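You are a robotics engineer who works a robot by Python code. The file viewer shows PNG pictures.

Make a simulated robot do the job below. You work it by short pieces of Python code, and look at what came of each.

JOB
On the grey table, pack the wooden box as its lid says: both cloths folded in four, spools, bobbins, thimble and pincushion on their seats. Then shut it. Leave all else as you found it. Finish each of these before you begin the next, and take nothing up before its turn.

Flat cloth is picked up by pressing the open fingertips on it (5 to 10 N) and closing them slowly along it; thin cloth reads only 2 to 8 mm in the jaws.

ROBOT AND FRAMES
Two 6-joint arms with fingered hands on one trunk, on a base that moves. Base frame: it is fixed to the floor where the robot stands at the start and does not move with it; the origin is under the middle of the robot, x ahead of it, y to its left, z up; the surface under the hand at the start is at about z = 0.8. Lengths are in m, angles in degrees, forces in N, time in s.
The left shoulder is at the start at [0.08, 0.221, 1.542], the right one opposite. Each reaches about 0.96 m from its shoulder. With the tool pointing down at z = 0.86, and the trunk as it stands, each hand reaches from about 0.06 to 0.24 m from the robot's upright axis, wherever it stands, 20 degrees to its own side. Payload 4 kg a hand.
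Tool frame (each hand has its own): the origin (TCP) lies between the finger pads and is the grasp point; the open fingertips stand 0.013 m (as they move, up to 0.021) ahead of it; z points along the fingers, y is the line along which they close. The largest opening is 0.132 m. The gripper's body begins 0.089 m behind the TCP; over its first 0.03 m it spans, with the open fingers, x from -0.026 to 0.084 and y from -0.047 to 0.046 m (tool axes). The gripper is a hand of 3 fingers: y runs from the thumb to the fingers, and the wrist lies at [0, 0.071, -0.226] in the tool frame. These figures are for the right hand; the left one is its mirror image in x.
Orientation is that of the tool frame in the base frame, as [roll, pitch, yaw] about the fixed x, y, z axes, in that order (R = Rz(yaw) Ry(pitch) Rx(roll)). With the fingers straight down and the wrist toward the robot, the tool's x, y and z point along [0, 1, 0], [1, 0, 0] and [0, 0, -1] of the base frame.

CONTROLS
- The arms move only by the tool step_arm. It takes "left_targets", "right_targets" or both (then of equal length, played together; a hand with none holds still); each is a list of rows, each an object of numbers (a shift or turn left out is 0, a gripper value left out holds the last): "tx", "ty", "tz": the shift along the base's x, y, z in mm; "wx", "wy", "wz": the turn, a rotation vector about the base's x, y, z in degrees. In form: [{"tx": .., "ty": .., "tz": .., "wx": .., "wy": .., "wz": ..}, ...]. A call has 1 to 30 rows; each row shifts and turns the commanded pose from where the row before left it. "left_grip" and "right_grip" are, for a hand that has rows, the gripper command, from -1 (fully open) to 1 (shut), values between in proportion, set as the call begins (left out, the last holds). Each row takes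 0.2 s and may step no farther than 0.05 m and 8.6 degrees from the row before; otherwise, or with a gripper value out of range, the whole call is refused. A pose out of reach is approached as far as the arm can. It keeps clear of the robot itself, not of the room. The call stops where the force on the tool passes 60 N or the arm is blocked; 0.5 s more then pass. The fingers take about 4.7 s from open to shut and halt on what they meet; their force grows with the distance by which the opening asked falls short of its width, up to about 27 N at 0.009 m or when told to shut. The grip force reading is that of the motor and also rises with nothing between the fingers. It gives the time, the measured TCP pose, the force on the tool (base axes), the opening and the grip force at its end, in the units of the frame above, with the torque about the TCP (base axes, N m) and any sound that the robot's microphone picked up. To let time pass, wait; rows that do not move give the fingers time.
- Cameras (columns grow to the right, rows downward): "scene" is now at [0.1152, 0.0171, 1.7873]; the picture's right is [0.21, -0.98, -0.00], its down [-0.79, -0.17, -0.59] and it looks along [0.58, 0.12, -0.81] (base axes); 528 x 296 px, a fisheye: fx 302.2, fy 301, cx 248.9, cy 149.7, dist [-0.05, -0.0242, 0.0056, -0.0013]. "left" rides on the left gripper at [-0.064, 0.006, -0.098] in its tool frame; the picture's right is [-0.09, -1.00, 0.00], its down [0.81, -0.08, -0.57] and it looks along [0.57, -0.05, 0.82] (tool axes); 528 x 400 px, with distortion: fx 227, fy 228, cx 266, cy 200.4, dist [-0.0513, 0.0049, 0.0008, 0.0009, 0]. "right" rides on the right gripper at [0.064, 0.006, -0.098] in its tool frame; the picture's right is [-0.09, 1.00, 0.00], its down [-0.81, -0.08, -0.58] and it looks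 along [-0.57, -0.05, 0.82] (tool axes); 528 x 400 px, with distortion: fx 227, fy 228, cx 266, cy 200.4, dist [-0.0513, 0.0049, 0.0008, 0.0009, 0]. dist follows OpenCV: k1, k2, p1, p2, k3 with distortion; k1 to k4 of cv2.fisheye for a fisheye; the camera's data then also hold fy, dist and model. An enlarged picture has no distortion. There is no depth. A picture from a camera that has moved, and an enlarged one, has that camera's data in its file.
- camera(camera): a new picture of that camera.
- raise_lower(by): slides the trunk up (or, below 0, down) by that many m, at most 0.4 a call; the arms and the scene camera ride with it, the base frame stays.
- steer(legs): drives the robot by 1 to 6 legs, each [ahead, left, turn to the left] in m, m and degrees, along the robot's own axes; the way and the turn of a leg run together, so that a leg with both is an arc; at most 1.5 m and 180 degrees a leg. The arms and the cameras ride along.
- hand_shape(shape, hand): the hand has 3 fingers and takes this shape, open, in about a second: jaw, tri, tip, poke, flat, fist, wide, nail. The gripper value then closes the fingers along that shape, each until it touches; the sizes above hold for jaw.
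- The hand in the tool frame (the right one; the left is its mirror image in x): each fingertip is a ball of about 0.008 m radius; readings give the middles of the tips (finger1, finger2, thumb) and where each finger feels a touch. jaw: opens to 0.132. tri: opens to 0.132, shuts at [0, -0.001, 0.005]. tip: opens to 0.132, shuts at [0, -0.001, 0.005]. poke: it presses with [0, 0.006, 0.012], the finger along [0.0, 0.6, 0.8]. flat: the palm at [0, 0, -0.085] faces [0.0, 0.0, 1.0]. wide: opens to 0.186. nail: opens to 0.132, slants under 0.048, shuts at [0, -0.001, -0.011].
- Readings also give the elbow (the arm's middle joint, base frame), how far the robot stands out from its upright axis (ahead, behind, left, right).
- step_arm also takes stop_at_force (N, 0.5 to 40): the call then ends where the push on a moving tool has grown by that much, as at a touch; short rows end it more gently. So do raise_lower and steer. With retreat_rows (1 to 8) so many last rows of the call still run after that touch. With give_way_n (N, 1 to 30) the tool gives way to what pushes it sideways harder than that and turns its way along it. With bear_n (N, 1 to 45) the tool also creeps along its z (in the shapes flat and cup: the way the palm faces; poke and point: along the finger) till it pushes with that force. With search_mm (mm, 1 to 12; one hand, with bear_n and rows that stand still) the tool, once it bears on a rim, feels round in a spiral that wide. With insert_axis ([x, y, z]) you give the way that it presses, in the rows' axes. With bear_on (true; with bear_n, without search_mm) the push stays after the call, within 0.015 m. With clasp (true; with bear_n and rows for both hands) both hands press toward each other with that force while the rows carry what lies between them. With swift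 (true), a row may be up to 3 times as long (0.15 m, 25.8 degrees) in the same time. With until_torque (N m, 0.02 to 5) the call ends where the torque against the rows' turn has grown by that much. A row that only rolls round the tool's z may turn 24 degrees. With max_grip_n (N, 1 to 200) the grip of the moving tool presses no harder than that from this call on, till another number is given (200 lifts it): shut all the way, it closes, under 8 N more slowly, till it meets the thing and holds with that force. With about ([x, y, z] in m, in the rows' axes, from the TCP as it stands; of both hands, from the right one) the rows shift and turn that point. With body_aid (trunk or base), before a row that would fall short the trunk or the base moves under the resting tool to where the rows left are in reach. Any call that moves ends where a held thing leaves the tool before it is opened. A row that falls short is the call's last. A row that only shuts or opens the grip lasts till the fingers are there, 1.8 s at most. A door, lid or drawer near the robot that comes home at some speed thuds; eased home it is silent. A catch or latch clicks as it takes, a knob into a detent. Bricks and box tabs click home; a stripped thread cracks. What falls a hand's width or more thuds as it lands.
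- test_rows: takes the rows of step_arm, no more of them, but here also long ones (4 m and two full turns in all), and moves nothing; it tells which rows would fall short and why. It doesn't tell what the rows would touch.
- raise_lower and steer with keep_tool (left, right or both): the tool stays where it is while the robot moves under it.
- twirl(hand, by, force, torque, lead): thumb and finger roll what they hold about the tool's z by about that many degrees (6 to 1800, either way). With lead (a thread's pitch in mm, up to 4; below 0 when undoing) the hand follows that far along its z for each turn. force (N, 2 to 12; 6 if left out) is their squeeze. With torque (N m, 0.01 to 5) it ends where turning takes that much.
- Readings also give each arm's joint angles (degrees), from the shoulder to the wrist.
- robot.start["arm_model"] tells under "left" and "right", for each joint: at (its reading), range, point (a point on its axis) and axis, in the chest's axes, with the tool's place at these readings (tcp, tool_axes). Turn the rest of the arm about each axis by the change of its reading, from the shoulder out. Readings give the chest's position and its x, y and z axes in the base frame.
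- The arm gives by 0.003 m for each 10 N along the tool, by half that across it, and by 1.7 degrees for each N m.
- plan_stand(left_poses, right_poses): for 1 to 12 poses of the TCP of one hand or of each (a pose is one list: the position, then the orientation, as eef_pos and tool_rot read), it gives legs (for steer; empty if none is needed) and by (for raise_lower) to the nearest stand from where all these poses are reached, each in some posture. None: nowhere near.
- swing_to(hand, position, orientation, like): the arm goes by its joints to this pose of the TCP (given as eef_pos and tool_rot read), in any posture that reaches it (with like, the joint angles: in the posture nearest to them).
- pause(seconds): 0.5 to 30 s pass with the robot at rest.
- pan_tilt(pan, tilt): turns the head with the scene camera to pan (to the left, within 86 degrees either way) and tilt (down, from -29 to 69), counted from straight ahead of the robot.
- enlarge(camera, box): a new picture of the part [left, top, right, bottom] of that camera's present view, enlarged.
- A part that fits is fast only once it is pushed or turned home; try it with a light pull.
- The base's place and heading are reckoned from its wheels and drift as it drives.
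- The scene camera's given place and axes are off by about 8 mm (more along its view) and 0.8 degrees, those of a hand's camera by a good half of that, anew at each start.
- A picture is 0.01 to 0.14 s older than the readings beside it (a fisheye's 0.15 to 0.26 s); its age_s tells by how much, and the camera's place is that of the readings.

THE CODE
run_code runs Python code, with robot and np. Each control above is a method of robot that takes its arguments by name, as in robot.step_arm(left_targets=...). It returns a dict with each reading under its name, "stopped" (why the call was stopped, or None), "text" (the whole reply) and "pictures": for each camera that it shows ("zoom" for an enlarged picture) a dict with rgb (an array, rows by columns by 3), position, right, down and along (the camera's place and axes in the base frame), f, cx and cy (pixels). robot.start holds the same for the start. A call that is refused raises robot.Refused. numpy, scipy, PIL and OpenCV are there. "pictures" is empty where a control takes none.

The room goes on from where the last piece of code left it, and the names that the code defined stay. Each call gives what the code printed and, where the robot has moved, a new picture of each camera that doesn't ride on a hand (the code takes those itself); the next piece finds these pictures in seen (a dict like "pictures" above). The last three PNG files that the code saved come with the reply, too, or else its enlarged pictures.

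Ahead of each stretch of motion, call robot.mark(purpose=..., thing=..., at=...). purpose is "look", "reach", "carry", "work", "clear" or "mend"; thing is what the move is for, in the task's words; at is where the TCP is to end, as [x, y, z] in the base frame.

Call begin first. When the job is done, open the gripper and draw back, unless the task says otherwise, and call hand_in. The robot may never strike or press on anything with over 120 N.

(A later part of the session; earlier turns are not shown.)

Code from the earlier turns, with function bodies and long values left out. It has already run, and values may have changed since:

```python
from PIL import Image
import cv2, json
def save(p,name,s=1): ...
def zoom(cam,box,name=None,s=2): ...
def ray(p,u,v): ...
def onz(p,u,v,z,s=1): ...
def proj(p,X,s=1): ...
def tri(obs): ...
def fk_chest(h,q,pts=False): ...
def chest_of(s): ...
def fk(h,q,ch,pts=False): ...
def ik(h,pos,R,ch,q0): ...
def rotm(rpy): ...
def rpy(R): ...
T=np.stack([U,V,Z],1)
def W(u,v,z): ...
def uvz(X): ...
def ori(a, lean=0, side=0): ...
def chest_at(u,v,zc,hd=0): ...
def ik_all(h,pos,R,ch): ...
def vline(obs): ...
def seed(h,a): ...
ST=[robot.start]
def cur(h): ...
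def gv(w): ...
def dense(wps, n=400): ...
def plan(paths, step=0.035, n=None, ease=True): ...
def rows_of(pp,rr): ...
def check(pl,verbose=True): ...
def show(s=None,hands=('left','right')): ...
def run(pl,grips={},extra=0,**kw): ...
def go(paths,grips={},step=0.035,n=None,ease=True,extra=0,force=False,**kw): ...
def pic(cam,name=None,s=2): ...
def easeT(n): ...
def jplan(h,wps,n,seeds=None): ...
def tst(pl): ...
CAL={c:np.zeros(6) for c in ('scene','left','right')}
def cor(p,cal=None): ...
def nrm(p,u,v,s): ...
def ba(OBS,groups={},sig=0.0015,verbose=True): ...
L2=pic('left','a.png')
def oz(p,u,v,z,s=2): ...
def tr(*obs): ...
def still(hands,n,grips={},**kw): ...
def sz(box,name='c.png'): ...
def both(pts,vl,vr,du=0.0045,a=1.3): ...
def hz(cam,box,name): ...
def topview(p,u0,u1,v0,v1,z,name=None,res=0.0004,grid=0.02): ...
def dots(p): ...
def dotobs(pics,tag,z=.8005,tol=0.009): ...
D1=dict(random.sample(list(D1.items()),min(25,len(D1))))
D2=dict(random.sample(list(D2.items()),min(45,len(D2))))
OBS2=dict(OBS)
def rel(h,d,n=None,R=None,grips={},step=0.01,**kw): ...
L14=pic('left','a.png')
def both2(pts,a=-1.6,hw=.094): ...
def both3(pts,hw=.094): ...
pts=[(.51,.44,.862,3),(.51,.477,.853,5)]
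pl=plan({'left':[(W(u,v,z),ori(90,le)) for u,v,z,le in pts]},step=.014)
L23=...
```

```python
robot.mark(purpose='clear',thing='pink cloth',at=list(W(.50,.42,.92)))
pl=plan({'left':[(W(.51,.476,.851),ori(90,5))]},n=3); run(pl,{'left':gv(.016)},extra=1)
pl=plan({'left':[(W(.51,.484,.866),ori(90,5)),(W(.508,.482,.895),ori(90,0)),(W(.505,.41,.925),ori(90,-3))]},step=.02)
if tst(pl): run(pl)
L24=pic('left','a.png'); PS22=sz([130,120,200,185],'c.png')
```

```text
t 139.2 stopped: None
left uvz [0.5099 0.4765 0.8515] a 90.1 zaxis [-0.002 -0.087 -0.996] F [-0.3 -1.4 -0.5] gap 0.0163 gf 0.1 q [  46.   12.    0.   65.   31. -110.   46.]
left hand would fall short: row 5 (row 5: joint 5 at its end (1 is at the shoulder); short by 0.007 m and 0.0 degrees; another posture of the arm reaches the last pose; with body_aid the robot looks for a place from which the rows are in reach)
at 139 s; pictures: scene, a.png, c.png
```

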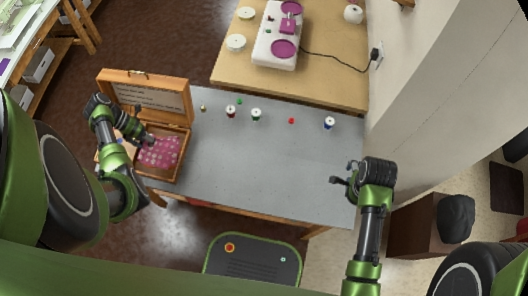

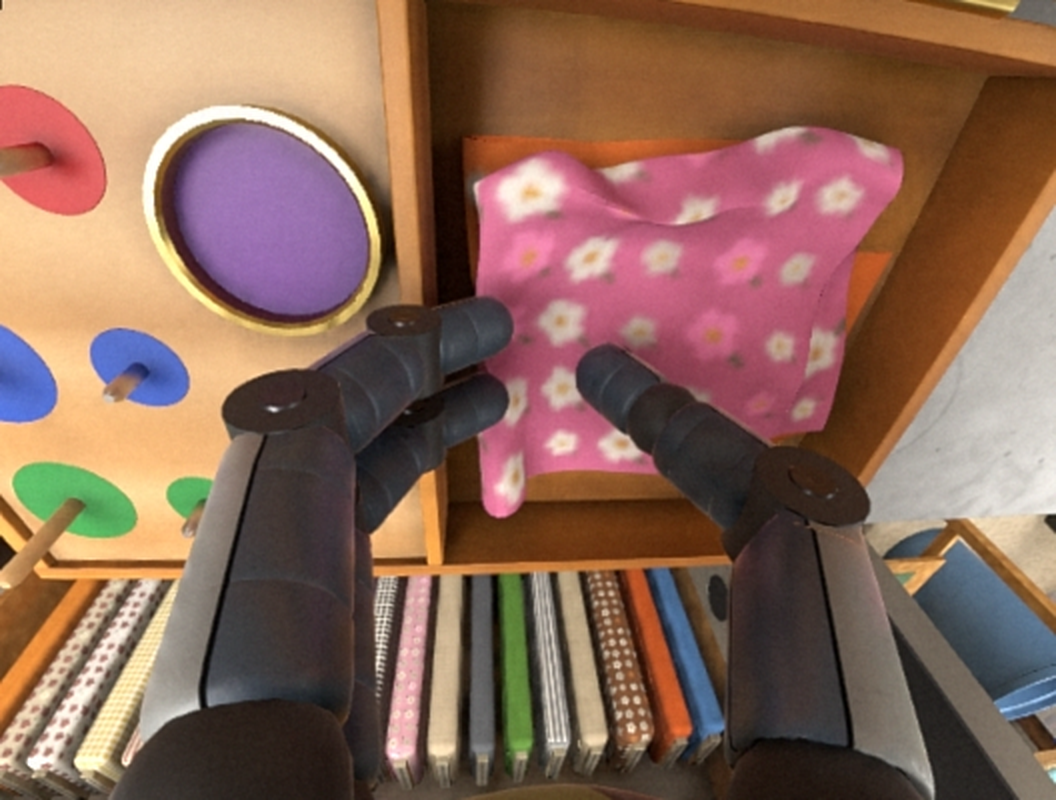

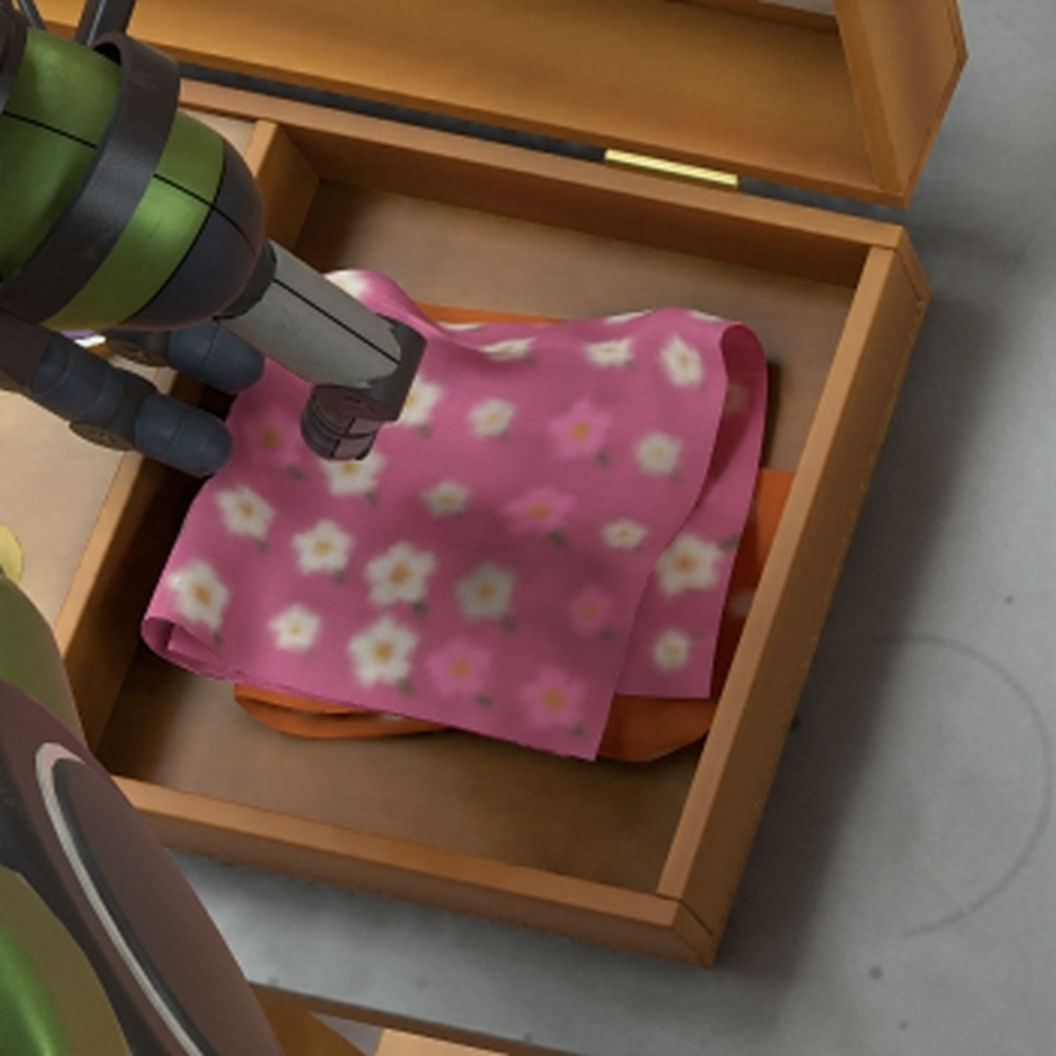

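```python
paths={'left':[(W(.508,.474,.875),ori(90,0,2)),(W(.503,.44,.93),ori(90,-10,5)),(W(.52,.27,1.0),ori(90,-20,5)),(W(.60,.19,1.07),ori(90,-32,5))],
'right':[(W(.53,-.195,.94),ori(0,-38)),(W(.53,-.205,.97),ori(0,-45)),(W(.53,-.225,1.02),ori(0,-55)),(W(.53,-.24,1.06),ori(0,-62))]}
pl=plan(paths,step=.035); check(pl)
if tst(pl):
    robot.mark(purpose='clear',thing='pink cloth',at=list(W(.60,.19,1.07)))
    run(pl)
    L25=pic('left','a.png'); PS23=sz([90,110,200,190],'b.png'); PS24=sz([130,120,200,185],'c.png')
```

```text
left n 16 max err 0.0 qmin [ -17.  -12.    0.   63.    7. -111.   46.] qmax [  46.   13.    0.  119.   31. -104.  107.]
right n 16 max err 0.0 qmin [ -1. -33.   0. 112.   0. -98. -15.] qmax [ 16. -19.   0. 133.   6. -79.   1.]
right hand would fall short: row 14, 15 (row 14: the arm would meet the robot's body; short by 0.007 m and 1.0 degrees; no clear posture reaches the last pose from here; it does with the base -0.071 m ahead and 0.071 to the left; it does with the tool turned by [6.0, 14.0, 0.0] degrees about the base axes; with body_aid the robot looks for a place from which the rows are in reach)
at 139 s; pictures: scene
```

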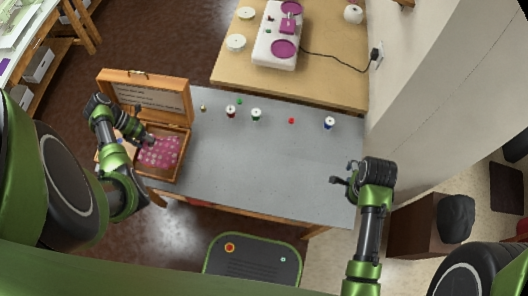

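```python
paths['right']=[(W(.532,-.19,.94),ori(0,-38)),(W(.535,-.192,.97),ori(0,-45)),(W(.54,-.194,1.02),ori(0,-55)),(W(.545,-.196,1.06),ori(0,-62))]
pl=plan(paths,step=.035); check(pl)
if tst(pl):
    robot.mark(purpose='clear',thing='pink cloth',at=list(W(.60,.19,1.07)))
    run(pl)
    L25=pic('left','a.png'); PS23=sz([90,110,200,190],'b.png'); PS24=sz([130,120,200,185],'c.png')
```

```text
left n 16 max err 0.0 qmin [ -17.  -12.    0.   63.    7. -111.   46.] qmax [  46.   13.    0.  119.   31. -104.  107.]
right n 16 max err 0.0 qmin [ -1. -32.   0. 112.  -0. -98.  -0.] qmax [  1. -19.   0. 132.   0. -79.   1.]
every row is in reach
t 143.1 stopped: None
left uvz [0.6004 0.1887 1.0701] a 90.0 zaxis [ 0.088  0.523 -0.848] F [-0.2 -0.4 -0.4] gap 0.016 gf 0.2 q [ -17.    6.    0.  112.    7. -112.  107.]
right uvz [ 0.5448 -0.1966  1.0599] a -0.1 zaxis [ 0.883 -0.002 -0.469] F [0.6 0.7 0.6] gap 0.0173 gf 0.1 q [  0. -32.   0. 133.   0. -78.   0.]
at 143 s; pictures: scene, a.png, b.png, c.png
```

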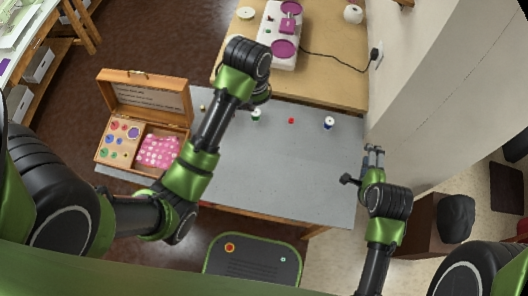

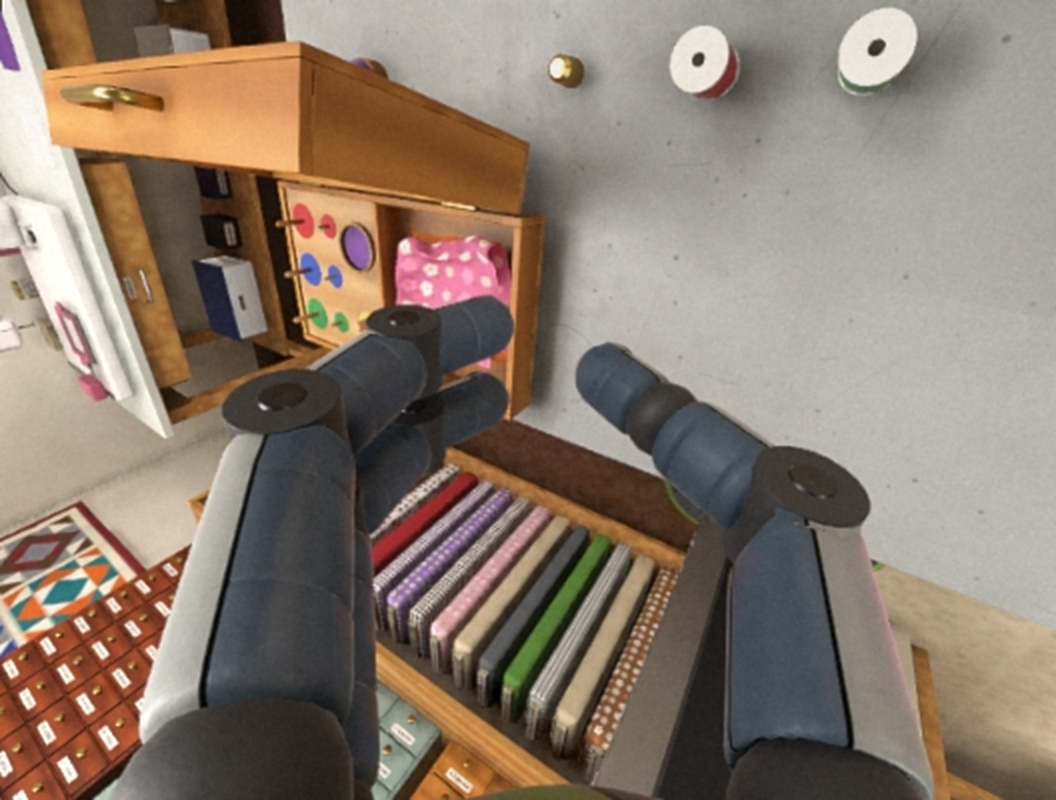

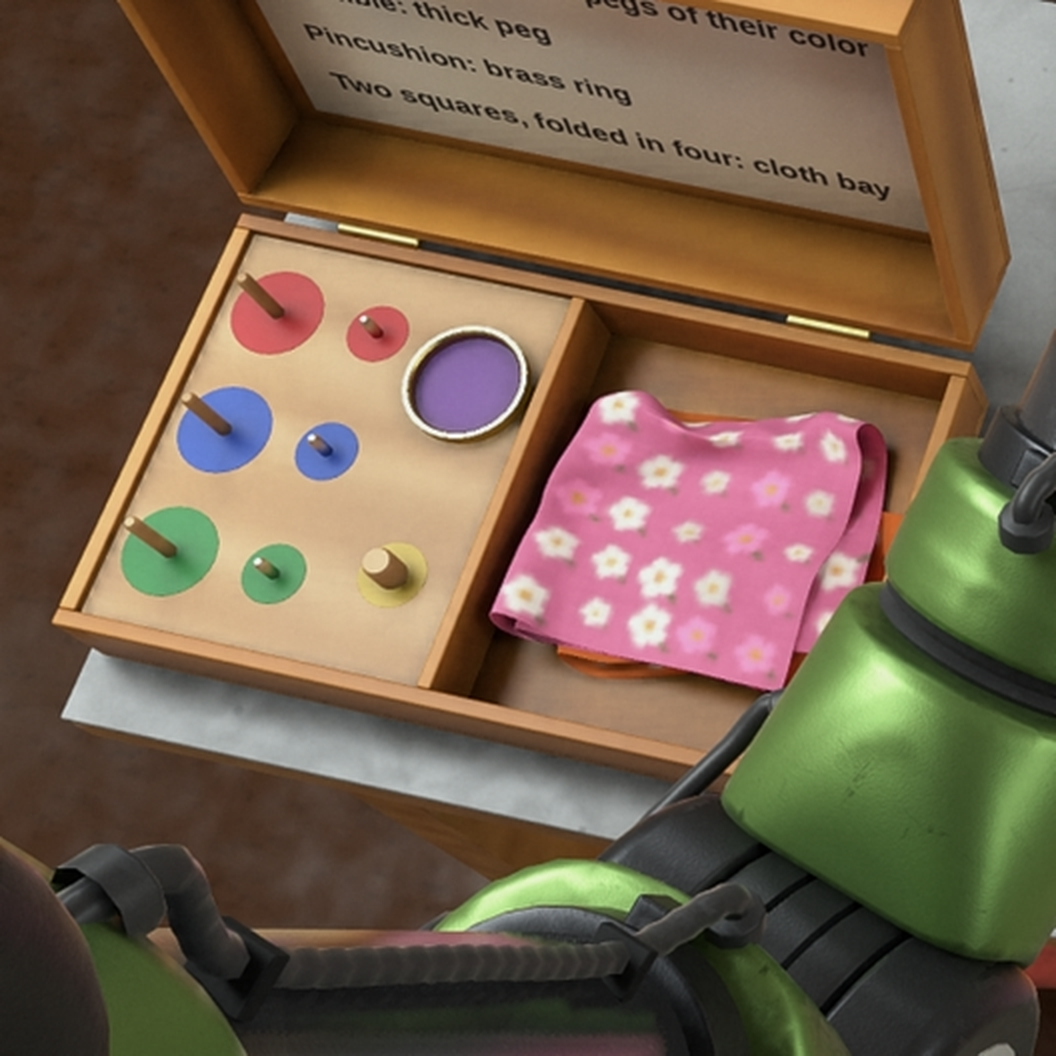

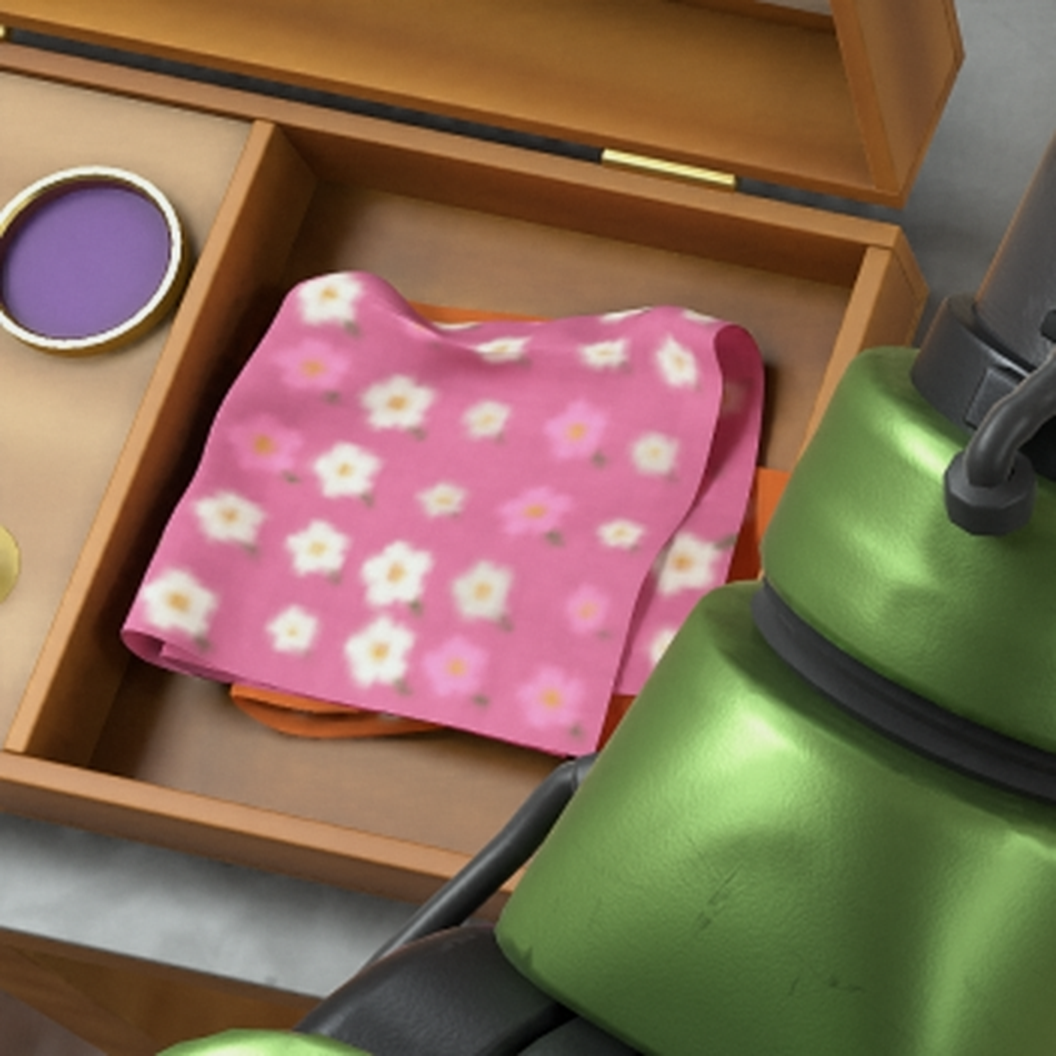

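```python
robot.mark(purpose='reach',thing='red spool',at=list(W(.705,.228,.835)))
s=robot.raise_lower(by=-0.12); ST.append(s); show(); print(s['chest position'])
L26=pic('left')
pl=plan({'left':[(W(.735,.215,.905),ori(95,-30,0))]},step=.03); check(pl)
if tst(pl):
    run(pl,{'left':gv(.05)})
    L27=pic('left','a.png'); PS25=sz([60,80,230,200],'c.png')
```

```text
t 145.3 stopped: None
left uvz [0.6004 0.1889 0.9507] a 89.8 zaxis [ 0.086  0.531 -0.843] F [-0.2 -0.1  0. ] gap 0.016 gf 0.0 q [ -17.    6.    0.  112.    7. -112.  107.]
right uvz [ 0.5447 -0.1968  0.9402] a -0.2 zaxis [ 0.883 -0.003 -0.469] F [0.7 0.1 0.3] gap 0.0173 gf 0.0 q [  0. -32.   0. 133.   0. -78.   0.]
[0.1238, -0.0242, 1.422]
left n 7 max err 0.0 qmin [ -17.    6.    0.   74.    7. -112.  105.] qmax [ -9.  27.   0. 111.  10. -99. 107.]
every row is in reach
t 147.3 stopped: None
left uvz [0.734  0.2151 0.904 ] a 94.7 zaxis [-0.041  0.495 -0.868] F [-0.2 -0.2  0.1] gap 0.0493 gf 0.1 q [ -9.  26.   0.  76.  10. -99. 105.]
at 147 s; pictures: scene, a.png, c.png
```

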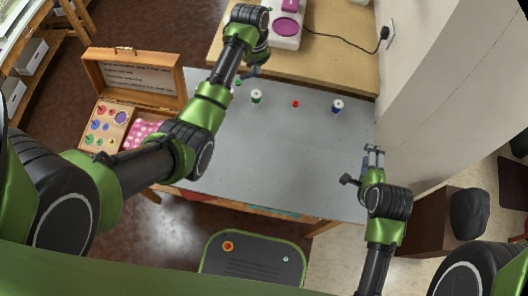

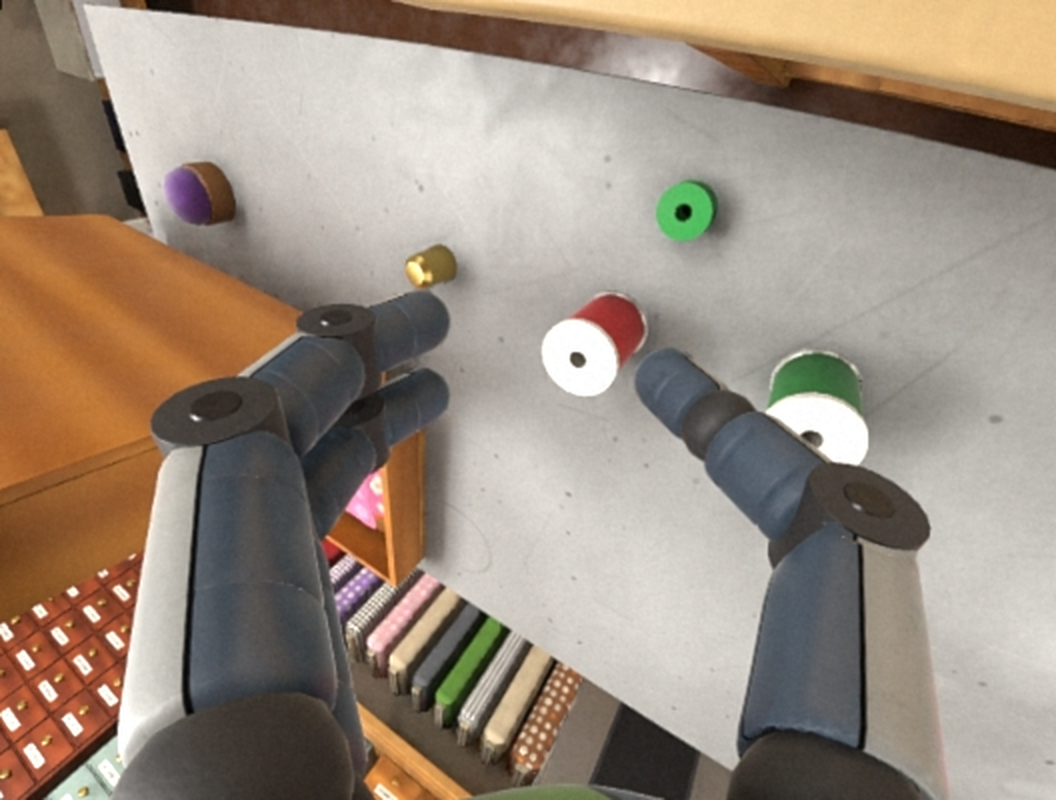

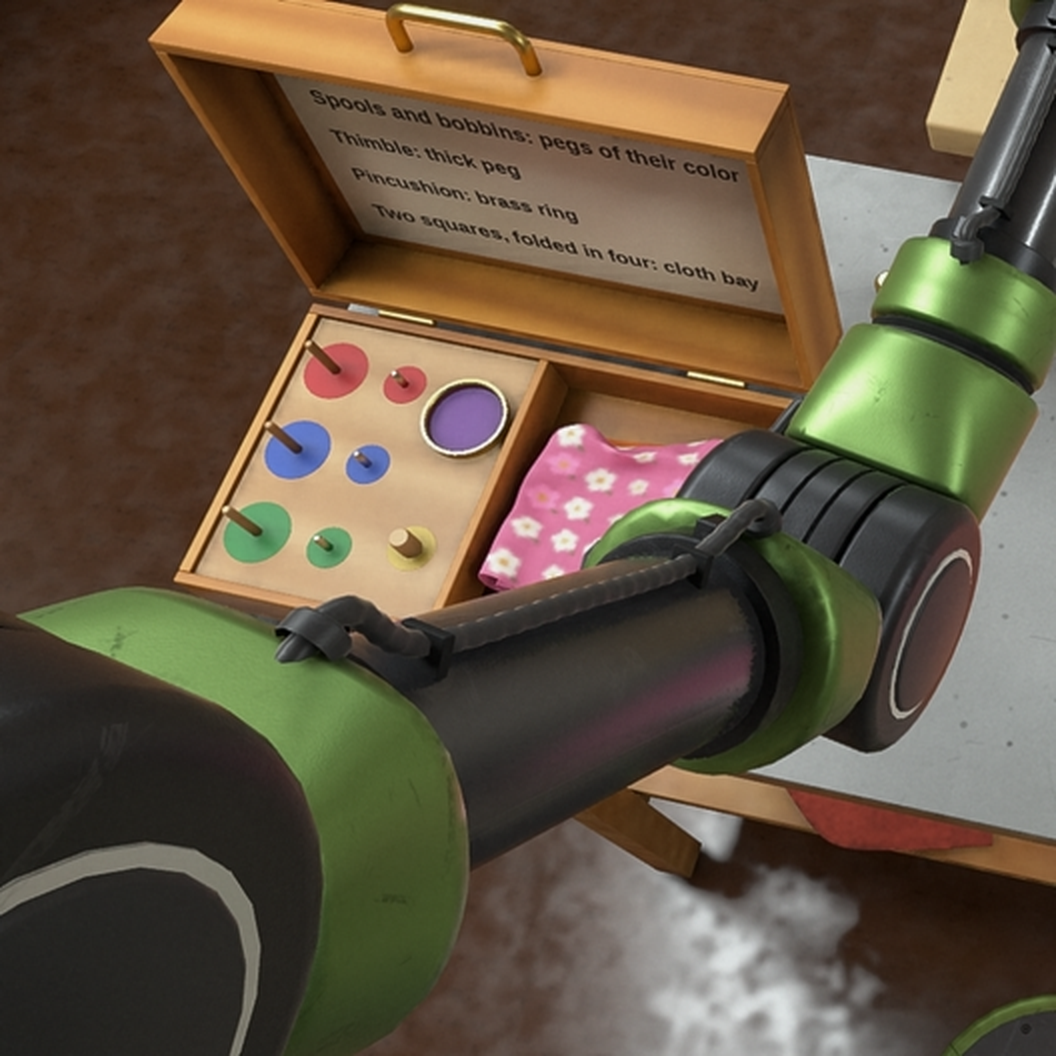

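```python
A6=hz('left',[255,80,375,210],'a.png')
A7=hz('left',[70,65,240,160],'b.png')
save(L26,'c.png',2)
```

```text
at 147 s; pictures: a.png, b.png, c.png
```

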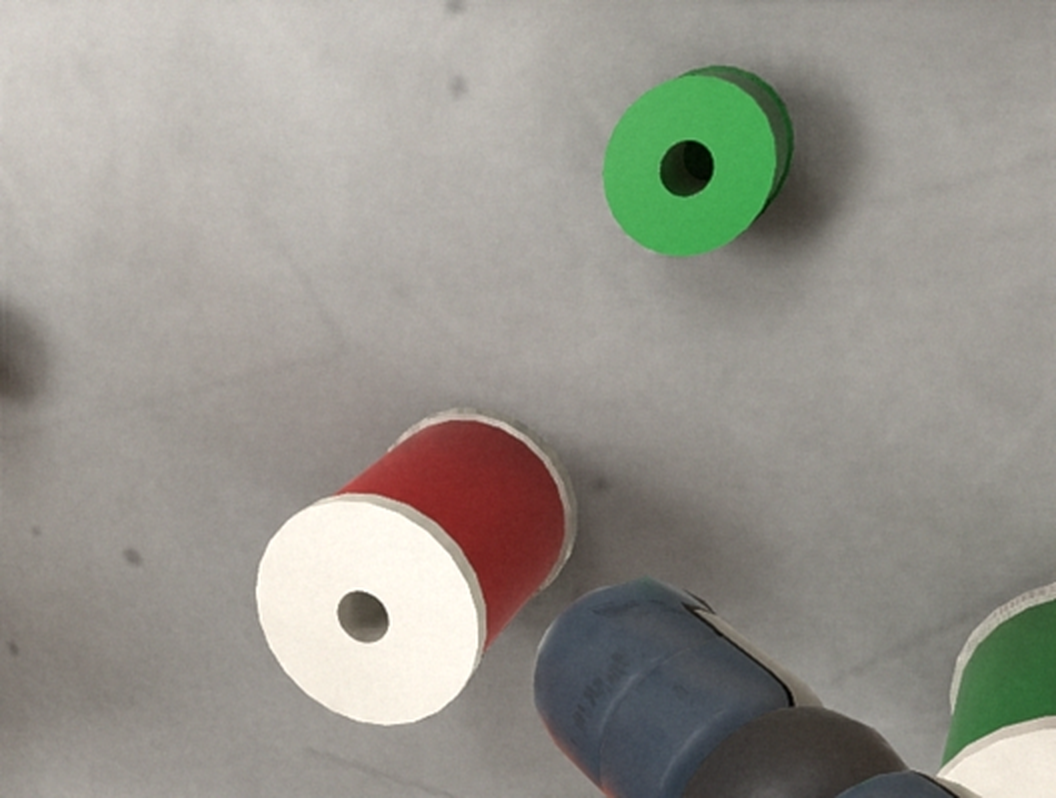

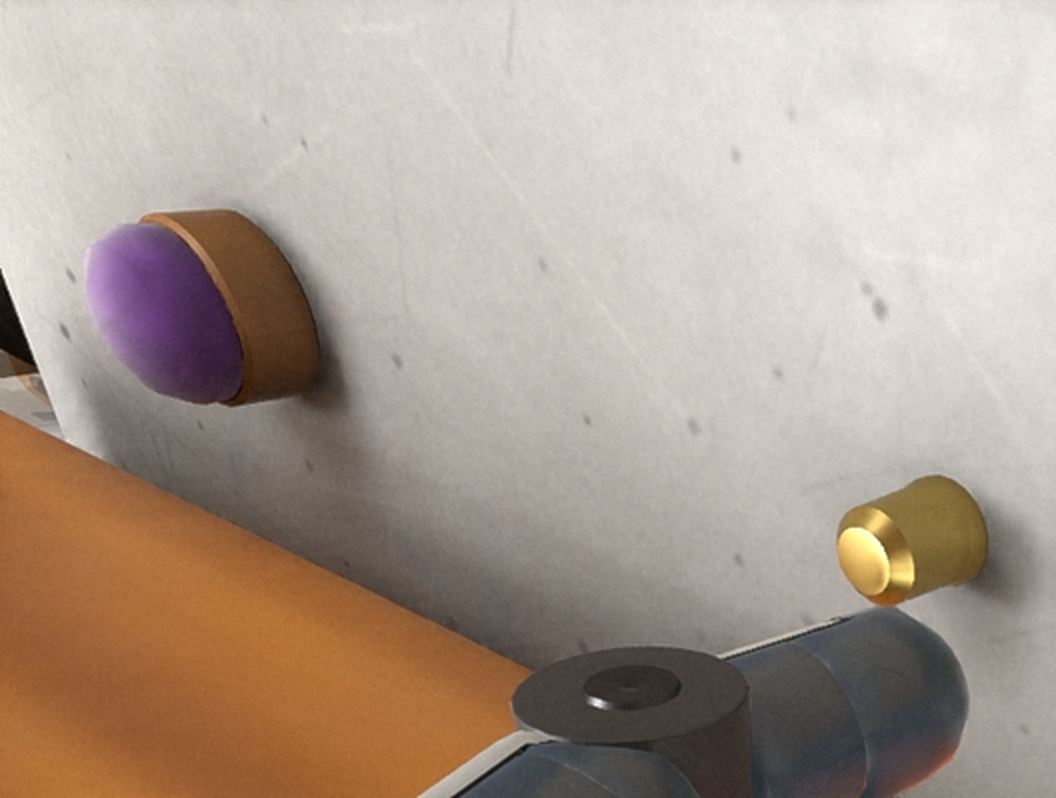

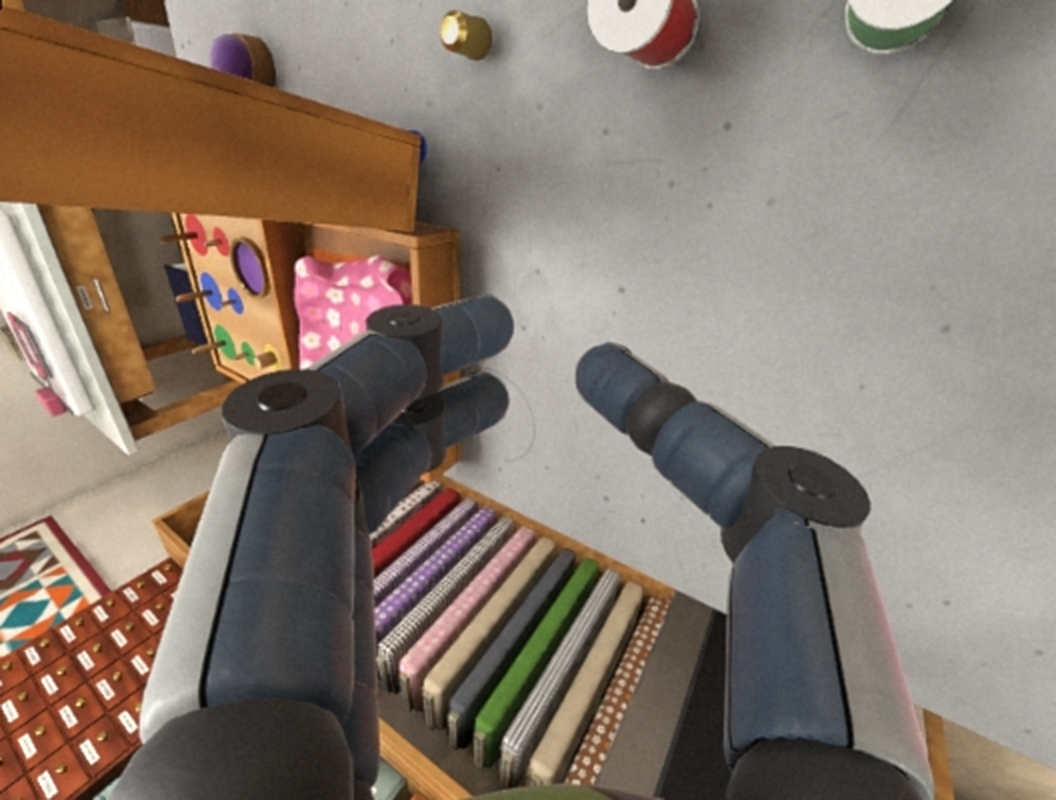

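```python
def proj1(p,X_,s=2): return proj(cor(p),W(*X_),s)[0]
def sample(p,Xs):
    uv=proj(cor(p),Xs@T.T).astype(np.float32)
    im=np.asarray(p['rgb']).astype(np.float32)
    d=(Xs@T.T-cor(p)['position']); d/=np.linalg.norm(d,axis=1,keepdims=True)
    ok=(uv[:,0]>1)&(uv[:,0]<im.shape[1]-2)&(uv[:,1]>1)&(uv[:,1]<im.shape[0]-2)&(d@cor(p)['along']>0.45)
    from scipy.ndimage import map_coordinates
    c=np.stack([map_coordinates(im[...,k],[uv[:,1],uv[:,0]],order=1,mode='nearest') for k in range(3)],1)
    return c,ok
def circ(p,c0,r0,z,tol=0.004,n=120,it=2,minin=.35):
    # fit a circle's edge lying in the plane z; returns centre (u,v), radius, share of inliers
    c=np.array(c0[:2],float); r=r0; rng=np.random.default_rng(0)
    for k in range(it):
        th=np.linspace(0,2*np.pi,n,endpoint=False); rs=np.linspace(r0-tol,r0+tol,41)
        Xs=np.stack([c[0]+np.outer(np.cos(th),rs),c[1]+np.outer(np.sin(th),rs),np.full((n,41),z)],-1).reshape(-1,3)
        col,ok=sample(p,Xs); col=col.reshape(n,41,3); ok=ok.reshape(n,41).all(1)
        from scipy.ndimage import gaussian_filter1d
        g=np.linalg.norm(gaussian_filter1d(col,1.5,axis=1,order=1),axis=2); j=g[:,1:-1].argmax(1)+1; i=np.arange(n)
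        den=(g[i,j-1]-2*g[i,j]+g[i,j+1]); off=np.clip(np.where(den<0,0.5*(g[i,j-1]-g[i,j+1])/np.minimum(den,-1e-9),0),-1,1)
        rr=r0-tol+(j+off)*2*tol/40; pts=np.stack([c[0]+rr*np.cos(th),c[1]+rr*np.sin(th)],1)[ok&(j>1)&(j<39)]
        if len(pts)<n*minin: return None
        best=None; thr=max(0.0003,np.linalg.norm(W(*c,z)-p['position'])/p['f']*0.4)
        def fit(q):
            A=np.c_[2*(q-c),np.ones(len(q))]; x=np.linalg.lstsq(A,((q-c)**2).sum(1),rcond=None)[0]; return c+x[:2],np.sqrt(max(x[2]+x[:2]@x[:2],0))
        for _ in range(200):
            cc,r_=fit(pts[rng.choice(len(pts),3,replace=False)])
            if abs(r_-r0)>max(0.0012,r0*.08): continue
            inl=np.abs(np.linalg.norm(pts-cc,axis=1)-r_)<thr
            if best is None or inl.sum()>best.sum(): best=inl
        if best is None or best.sum()<n*minin: return None
        c,r=fit(pts[best]); tol=max(tol*.6,0.0015) if k<it-1 else tol
    return c,r,best.sum()/n
SEAT={'pr':(.557,.632,.0205),'pb':(.502,.632,.0205),'pg':(.447,.631,.0205),'sr':(.557,.588,.014),'sb':(.502,.5875,.014),'sg':(.447,.587,.014),'pt':(.458,.539,.015)}
ZT=.836
for nm in ('L14','L23','L24','L25','L26','L18','PS23','PS25'):
    p=globals()[nm]; out=[]
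    for k,(u,v,r_) in SEAT.items():
        f=circ(p,(u,v),r_,ZT,tol=.006,it=3)
        if f: out.append('%s %.4f %.4f r%.4f %.2f'%(k,*f[0],f[1],f[2]))
    print(nm,' | '.join(out))
im=np.hstack([topview(p,.40,.61,.49,.68,ZT,res=.0005,grid=0) for p in (L14,L23,PS23,PS25)]); Image.fromarray(im).save('a.png')
```

```text
L14 pr 0.5538 0.6339 r0.0193 0.43 | pb 0.4989 0.6335 r0.0193 0.95 | pg 0.4440 0.6330 r0.0192 0.90 | sr 0.5543 0.5890 r0.0130 0.78 | sb 0.4994 0.5886 r0.0129 0.94 | sg 0.4446 0.5881 r0.0128 0.83 | pt 0.4543 0.5415 r0.0143 0.53
L23 pb 0.4989 0.6330 r0.0191 0.43 | pg 0.4442 0.6327 r0.0193 0.88 | sr 0.5541 0.5888 r0.0129 0.69 | sb 0.4995 0.5884 r0.0128 0.93 | sg 0.4447 0.5878 r0.0128 0.72
L24 pb 0.4994 0.6327 r0.0192 0.41 | pg 0.4447 0.6323 r0.0193 0.83 | sr 0.5544 0.5885 r0.0129 0.66 | sb 0.4999 0.5880 r0.0128 0.92 | sg 0.4450 0.5875 r0.0129 0.59
L25 pr 0.5541 0.6361 r0.0192 0.89 | pb 0.4992 0.6357 r0.0192 0.88 | pg 0.4446 0.6361 r0.0192 0.82 | sr 0.5552 0.5915 r0.0128 0.88 | sb 0.4997 0.5911 r0.0127 0.94 | sg 0.4450 0.5904 r0.0127 0.79
L26 pr 0.5545 0.6358 r0.0196 0.69 | pb 0.4997 0.6349 r0.0191 0.65 | pg 0.4435 0.6338 r0.0199 0.59 | sr 0.5548 0.5903 r0.0127 0.78 | sb 0.4998 0.5897 r0.0127 0.75 | sg 0.4441 0.5896 r0.0129 0.64 | pt 0.4545 0.5434 r0.0139 0.58
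L18 pb 0.4995 0.6356 r0.0197 0.61 | pg 0.4448 0.6341 r0.0191 0.70 | sb 0.5004 0.5896 r0.0127 0.77 | sg 0.4447 0.5887 r0.0131 0.63 | pt 0.4542 0.5397 r0.0159 0.55
PS23 pr 0.5552 0.6350 r0.0195 0.93 | pb 0.5004 0.6345 r0.0194 0.93 | pg 0.4454 0.6338 r0.0195 0.93 | sr 0.5558 0.5900 r0.0130 0.97 | sb 0.5009 0.5895 r0.0129 0.98 | sg 0.4459 0.5888 r0.0130 1.00 | pt 0.4562 0.5423 r0.0141 0.76
PS25 pr 0.5552 0.6350 r0.0194 0.96 | pb 0.5003 0.6344 r0.0193 0.93 | pg 0.4454 0.6337 r0.0194 0.96 | sr 0.5558 0.5900 r0.0129 0.97 | sb 0.5008 0.5893 r0.0129 0.98 | sg 0.4458 0.5887 r0.0130 0.97 | pt 0.4559 0.5421 r0.0143 0.66
at 147 s; pictures: a.png
```

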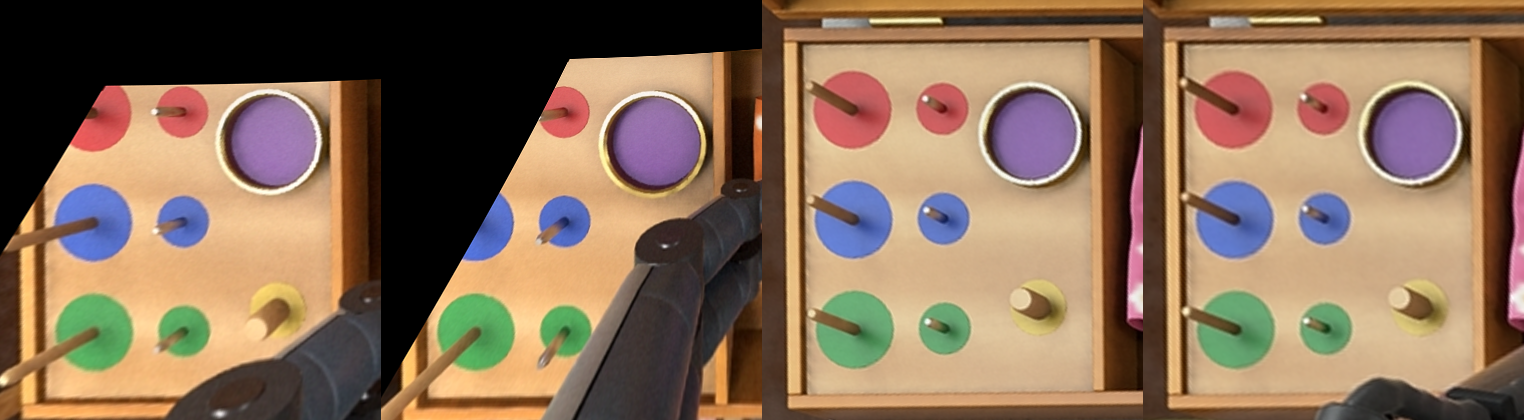

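```python
OB3={}
for nm in ('L14','L23','L24','L25','L26','L18','PS23','PS25'):
    p=globals()[nm]
    for k,(u,v,r_) in SEAT.items():
        if k=='pt': continue
        f=circ(p,(u-.002,v+.002),r_-.0011,ZT,tol=.005,it=3)
        if f and f[2]>.58:
            uv=proj1(p,(*f[0],ZT)); OB3.setdefault('seat_'+k,[]).append((p,uv[0],uv[1]))
TOPS={'rs':(.7047,.2278,.8418,.0155),'gs':(.7127,.139,.8418,.0155),'gb':(.7634,.211,.8115,.0105),'rb':(.7276,.014,.8115,.0105),'bs':(.741,-.1175,.842,.0155)}
for nm in ('L2','L19','L15','L25','L26','L27','A6','R2','R3','R5','R15','PS8','PS14','PS17','PS19','L5','L16'):
    p=globals()[nm]
    for k,(u,v,z,r_) in TOPS.items():
        f=circ(p,(u,v),r_,z,tol=.004,it=3)
        if f and f[2]>.55:
            uv=proj1(p,(*f[0],z)); OB3.setdefault('top_'+k,[]).append((p,uv[0],uv[1])); print(nm,k,f[0],round(f[1],4),round(f[2],2))
OB3['t_pg']=[(L14,68,358),(L23,10,579),(PS23,131,521),(PS25,227,510)]
OB3['t_sb']=[(L14,145,221),(L23,116,393),(PS23,313,438),(PS25,357,457)]
OB3['t_pt']=[(L14,282,338),(L23 if False else L14,282,338),(PS23,377,560),(PS25,401,538)][1:]
OB3['thim']=[(A7,864,561),(L26,450,31),(L25,559,68),(L2,461,289)]
OB3={k:v for k,v in OB3.items() if len(v)>1}
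OBS3={k:v for k,v in OBS2.items() if k in D2 or k in D1}; OBS3.update(OB3)
GR3={'cl':list(D1)+list(D2),'seat':[k for k in OB3 if k.startswith('seat')],'sp':['top_rs','top_gs','top_bs'],'bo':['top_gb','top_rb']}
CAL_old={k:v.copy() for k,v in CAL.items()}
X=ba(OBS3,GR3)
print('cloth z',np.mean([X[k][2] for k in D2]))
```

```text
L2 rs [0.7044 0.2274] 0.0165 0.9
L2 gb [0.7623 0.2118] 0.0104 0.68
L15 rs [0.7042 0.227 ] 0.0165 0.83
L25 rs [0.7034 0.2278] 0.0165 1.0
L25 gs [0.7114 0.1398] 0.0165 1.0
L27 rs [0.704  0.2275] 0.0167 1.0
L27 gb [0.7622 0.2114] 0.0102 0.88
A6 rs [0.7038 0.2271] 0.0164 0.99
A6 gb [0.762  0.2111] 0.0102 0.92
R2 gs [0.7124 0.1395] 0.0165 0.74
R2 rb [0.7264 0.0149] 0.01 0.71
R2 bs [ 0.7429 -0.1167] 0.0145 0.62
R3 bs [ 0.7427 -0.119 ] 0.0166 0.82
R5 rb [0.7272 0.0143] 0.01 0.73
R5 bs [ 0.7403 -0.1172] 0.0166 0.91
PS8 rs [0.7045 0.2274] 0.0166 0.99
PS8 gs [0.7126 0.1393] 0.0167 0.93
PS8 gb [0.7629 0.2116] 0.0102 0.56
PS8 rb [0.7277 0.0141] 0.0102 0.94
PS14 rs [0.7044 0.2276] 0.0166 0.98
PS14 gs [0.7128 0.1395] 0.0166 0.74
PS14 gb [0.763  0.2118] 0.0103 0.89
PS17 gs [0.7128 0.1396] 0.0166 0.8
PS17 rb [0.7278 0.0144] 0.0102 0.92
PS17 bs [ 0.7416 -0.1174] 0.0166 0.99
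PS19 rs [0.7046 0.2277] 0.0165 1.0
PS19 gs [0.7126 0.1395] 0.0166 0.98
PS19 rb [0.7277 0.0143] 0.0102 0.95
PS19 bs [ 0.7414 -0.1174] 0.0166 0.97
L16 gs [0.7127 0.1391] 0.0166 0.64
L16 gb [0.7663 0.2118] 0.0116 0.64
L16 rb [0.7276 0.0136] 0.0103 0.6
scene [ 0.4  -0.77 -0.9 ] [-0.7 -3.8 23.8] sd [0.15 0.12 0.05] [2.2 2.6 0.9]
left [-0.45 -0.25  0.38] [-1.9  0.7 -0.9] sd [0.05 0.06 0.05] [0.3 0.4 0.3]
right [-0.04 -0.26  0.22] [-2.1 -0.3 -6.3] sd [0.08 0.09 0.09] [0.5 0.4 0.5]
rms 0.5153300060779828
seat_pb [0.4994 0.6325 0.8358] [0.3 0.3 0.4 0.4 0.3]
seat_pg [0.4447 0.6319 0.8357] [0.5 0.1 0.6 0.5 0.6 0.3 0.4 0.3]
seat_sr [0.5547 0.5881 0.8358] [0.5 0.4 0.6 0.6 0.4 0.5 0.4]
seat_sb [0.5001 0.5876 0.8357] [0.6 0.2 0.7 0.4 0.2 0.1 0.4 0.2]
seat_sg [0.4454 0.5871 0.8359] [0.5 0.2 0.7 0.5 0.8 0.1 0.2]
seat_pr [0.5546 0.6333 0.8358] [0.2 0.2 0.1 0.1]
top_rs [0.7041 0.227  0.8409] [0.2 0.6 0.5 0.7 0.6 0.2 0.2 0.1]
top_gb [0.7626 0.2109 0.8107] [1.1 0.6 0.4 0.2 0.3 2.1]
top_gs [0.7122 0.1391 0.8412] [0.4 0.2 0.3 0.1 0.  0.2 0.1]
top_rb [0.7275 0.0138 0.8105] [0.5 0.3 0.3 0.1 0.1 0.2]
top_bs [ 0.7414 -0.1177  0.8416] [1.5 0.9 0.6 0.2 0.4]
t_pg [0.445  0.6317 0.8671] [0.6 0.3 0.5 0.5]
t_sb [0.4998 0.588  0.8481] [0.3 0.2 0.9 1. ]
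t_pt [0.4563 0.5403 0.851 ] [0.4 0.3 1. ]
thim [0.7001 0.3309 0.8209] [0.8 0.2 0.8 2. ]
cloth z 0.804043842914177
at 147 s; pictures: none, as the robot has not moved
```

```python
def ydir(a): return np.array([np.cos(np.radians(a)),np.sin(np.radians(a)),0])
def tcp(h='left'): return uvz(cur(h)[0])
def zoom_at(cam,X_,half=45,name=None):
    p0=pic(cam); uv=proj1(p0,X_,1); H,Wd=p0['rgb'].shape[:2]
    b=[max(0,uv[0]-half*1.32),max(0,uv[1]-half),min(Wd,uv[0]+half*1.32),min(H,uv[1]+half)]
    return hz(cam,[int(x) for x in b],name)
def mark_circ(p,items,name):
    im=cv2.resize(np.asarray(p['rgb']).astype(np.uint8),None,fx=2,fy=2,interpolation=cv2.INTER_CUBIC)
    th=np.linspace(0,2*np.pi,72)
    for c,r_,z in items:
        uv=proj(cor(p),np.stack([c[0]+r_*np.cos(th),c[1]+r_*np.sin(th),np.full(72,z)],1)@T.T,2)
        for q in uv: cv2.circle(im,(int(round(q[0])),int(round(q[1]))),1,(0,255,255),-1)
    Image.fromarray(im).save(name)
c=np.array([.7041,.2270,0]); a=150; g=c-0.0017*ydir(a)
robot.mark(purpose='reach',thing='red spool',at=list(W(g[0],g[1],.8325)))
pl=plan({'left':[(W(g[0]+.003,g[1]-.002,.872),ori(a-8,-3)),(W(g[0],g[1],.855),ori(a)),(W(g[0],g[1],.8325),ori(a))]},step=.028); check(pl)
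if tst(pl):
    run(pl)
    Z1=zoom_at('left',(c[0],c[1],.825),75); f=circ(Z1,c,.0165,.8412); print('top before',f)
    fb=circ(Z1,c,.0165,.8025,tol=.002,minin=.15); print('bottom',fb)
    mark_circ(Z1,[(c,.0165,.8412),(c,.0165,.8005)],'a.png')
```

```text
left n 17 max err 0.0 qmin [ -9.  10.   0.  74.  10. -99. 105.] qmax [  2.  27.   0.  90.  23. -63. 145.]
every row is in reach
t 151.3 stopped: None
left uvz [0.7059 0.2259 0.8335] a 150.0 zaxis [ 0. -0. -1.] F [ 0.5  0.2 -0.3] gap 0.0495 gf 0.1 q [  2.   9.   0.  87.  22. -63. 144.]
top before (array([0.7048, 0.2271]), np.float64(0.016439622355478425), np.float64(0.7333333333333333))
bottom (array([0.7046, 0.2268]), np.float64(0.01556636830382846), np.float64(0.5583333333333333))
at 151 s; pictures: scene, a.png
```

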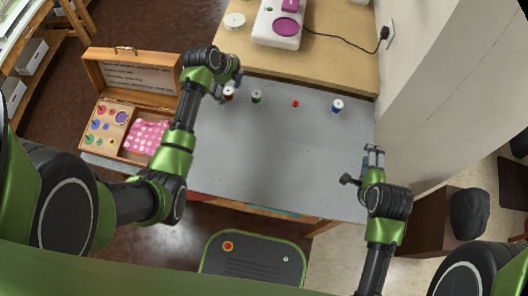

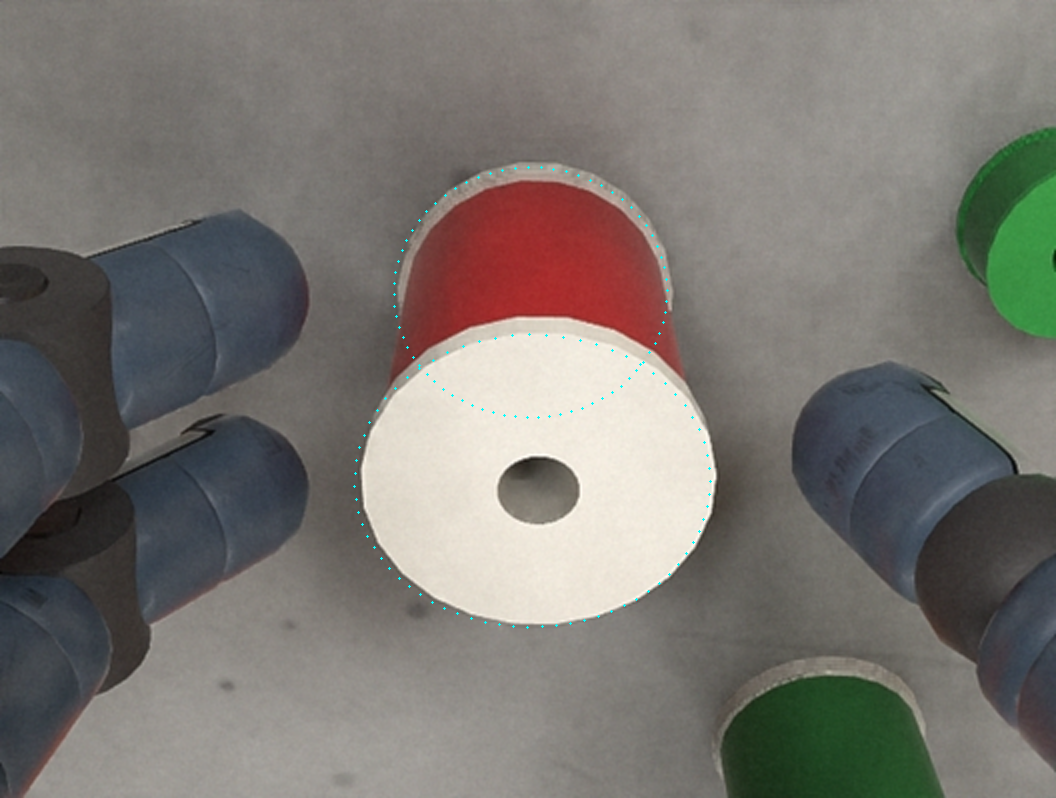

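```python
def totool(Xu,h='left'):
    p_,R_=cur(h); return R_.T@(W(*Xu)-p_)
def fromtool(x,h='left'):
    p_,R_=cur(h); return uvz(p_+R_@np.array(x))
def circ_tool(p,c0,r0,z,**kw):
    # circle fit in a plane of the tool frame (picture taken at the present pose)
    p_,R_=cur('left'); cp=cor(p); q=dict(p); M=T@R_.T
    # move the camera so that the tool frame coincides with the table frame
    q['position']=M@(np.array(p['position'])-p_)
    for k in ('right','down','along'): q[k]=M@np.array(p[k])
    return circ(q,c0,r0,z,**kw),q
def spool_in_hand(zt,name=None):
    Zp=hz('left',[205,110,335,225],None)
    ft,q=circ_tool(Zp,(0,.0017),.0165,zt,tol=.003,it=3)
    fb,q=circ_tool(Zp,ft[0],.0156,zt+.0387,tol=.0012,minin=.15,it=2)
    print('top',ft,'bottom',fb)
    if name: mark_circ(q,[(ft[0],.0165,zt)]+([(fb[0],.0156,zt+.0387)] if fb else []),name)
    return ft,fb
s=still(('left',),6,{'left':1},max_grip_n=10)
zt=tcp()[2]-.8412; print(zt)
spool_in_hand(zt,'a.png')
robot.mark(purpose='carry',thing='red spool',at=list(W(.5546,.6333,.868)))
rel('left',[-.004,0,.035],step=.015)
ft,fb=spool_in_hand(zt,'b.png')
```

```text
t 153.8 stopped: None
left uvz [0.7058 0.2257 0.8328] a 150.0 zaxis [ 0. -0. -1.] F [ 0.5  0.1 -0.5] gap 0.0253 gf 9.8 q [  2.   9.   0.  87.  22. -63. 144.]
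left_touch [[-0.009, 0.0144, 0.005], [0.0081, 0.0141, 0.005], [0.0014, -0.0165, 0.0038]]
-0.008399999999999963
top (array([0.0002, 0.0008]), np.float64(0.01663272606897759), np.float64(0.6583333333333333)) bottom (array([0.0001, 0.0003]), np.float64(0.015199262170474435), np.float64(0.5416666666666666))
t 155.3 stopped: None
left uvz [0.7019 0.2263 0.8683] a 150.0 zaxis [ 0. -0. -1.] F [-0.7 -0.1 -1. ] gap 0.0248 gf 10.3 q [  2.   9.   0.  94.  22. -68. 146.]
left_touch [[-0.0096, 0.0143, 0.005], [0.0076, 0.0142, 0.0052], [0.0013, -0.0159, 0.004]]
top (array([0.0001, 0.0007]), np.float64(0.01659128992144839), np.float64(0.5916666666666667)) bottom (array([0.    , 0.0002]), np.float64(0.015276197329099636), np.float64(0.5166666666666667))
at 155 s; pictures: scene, a.png, b.png
```

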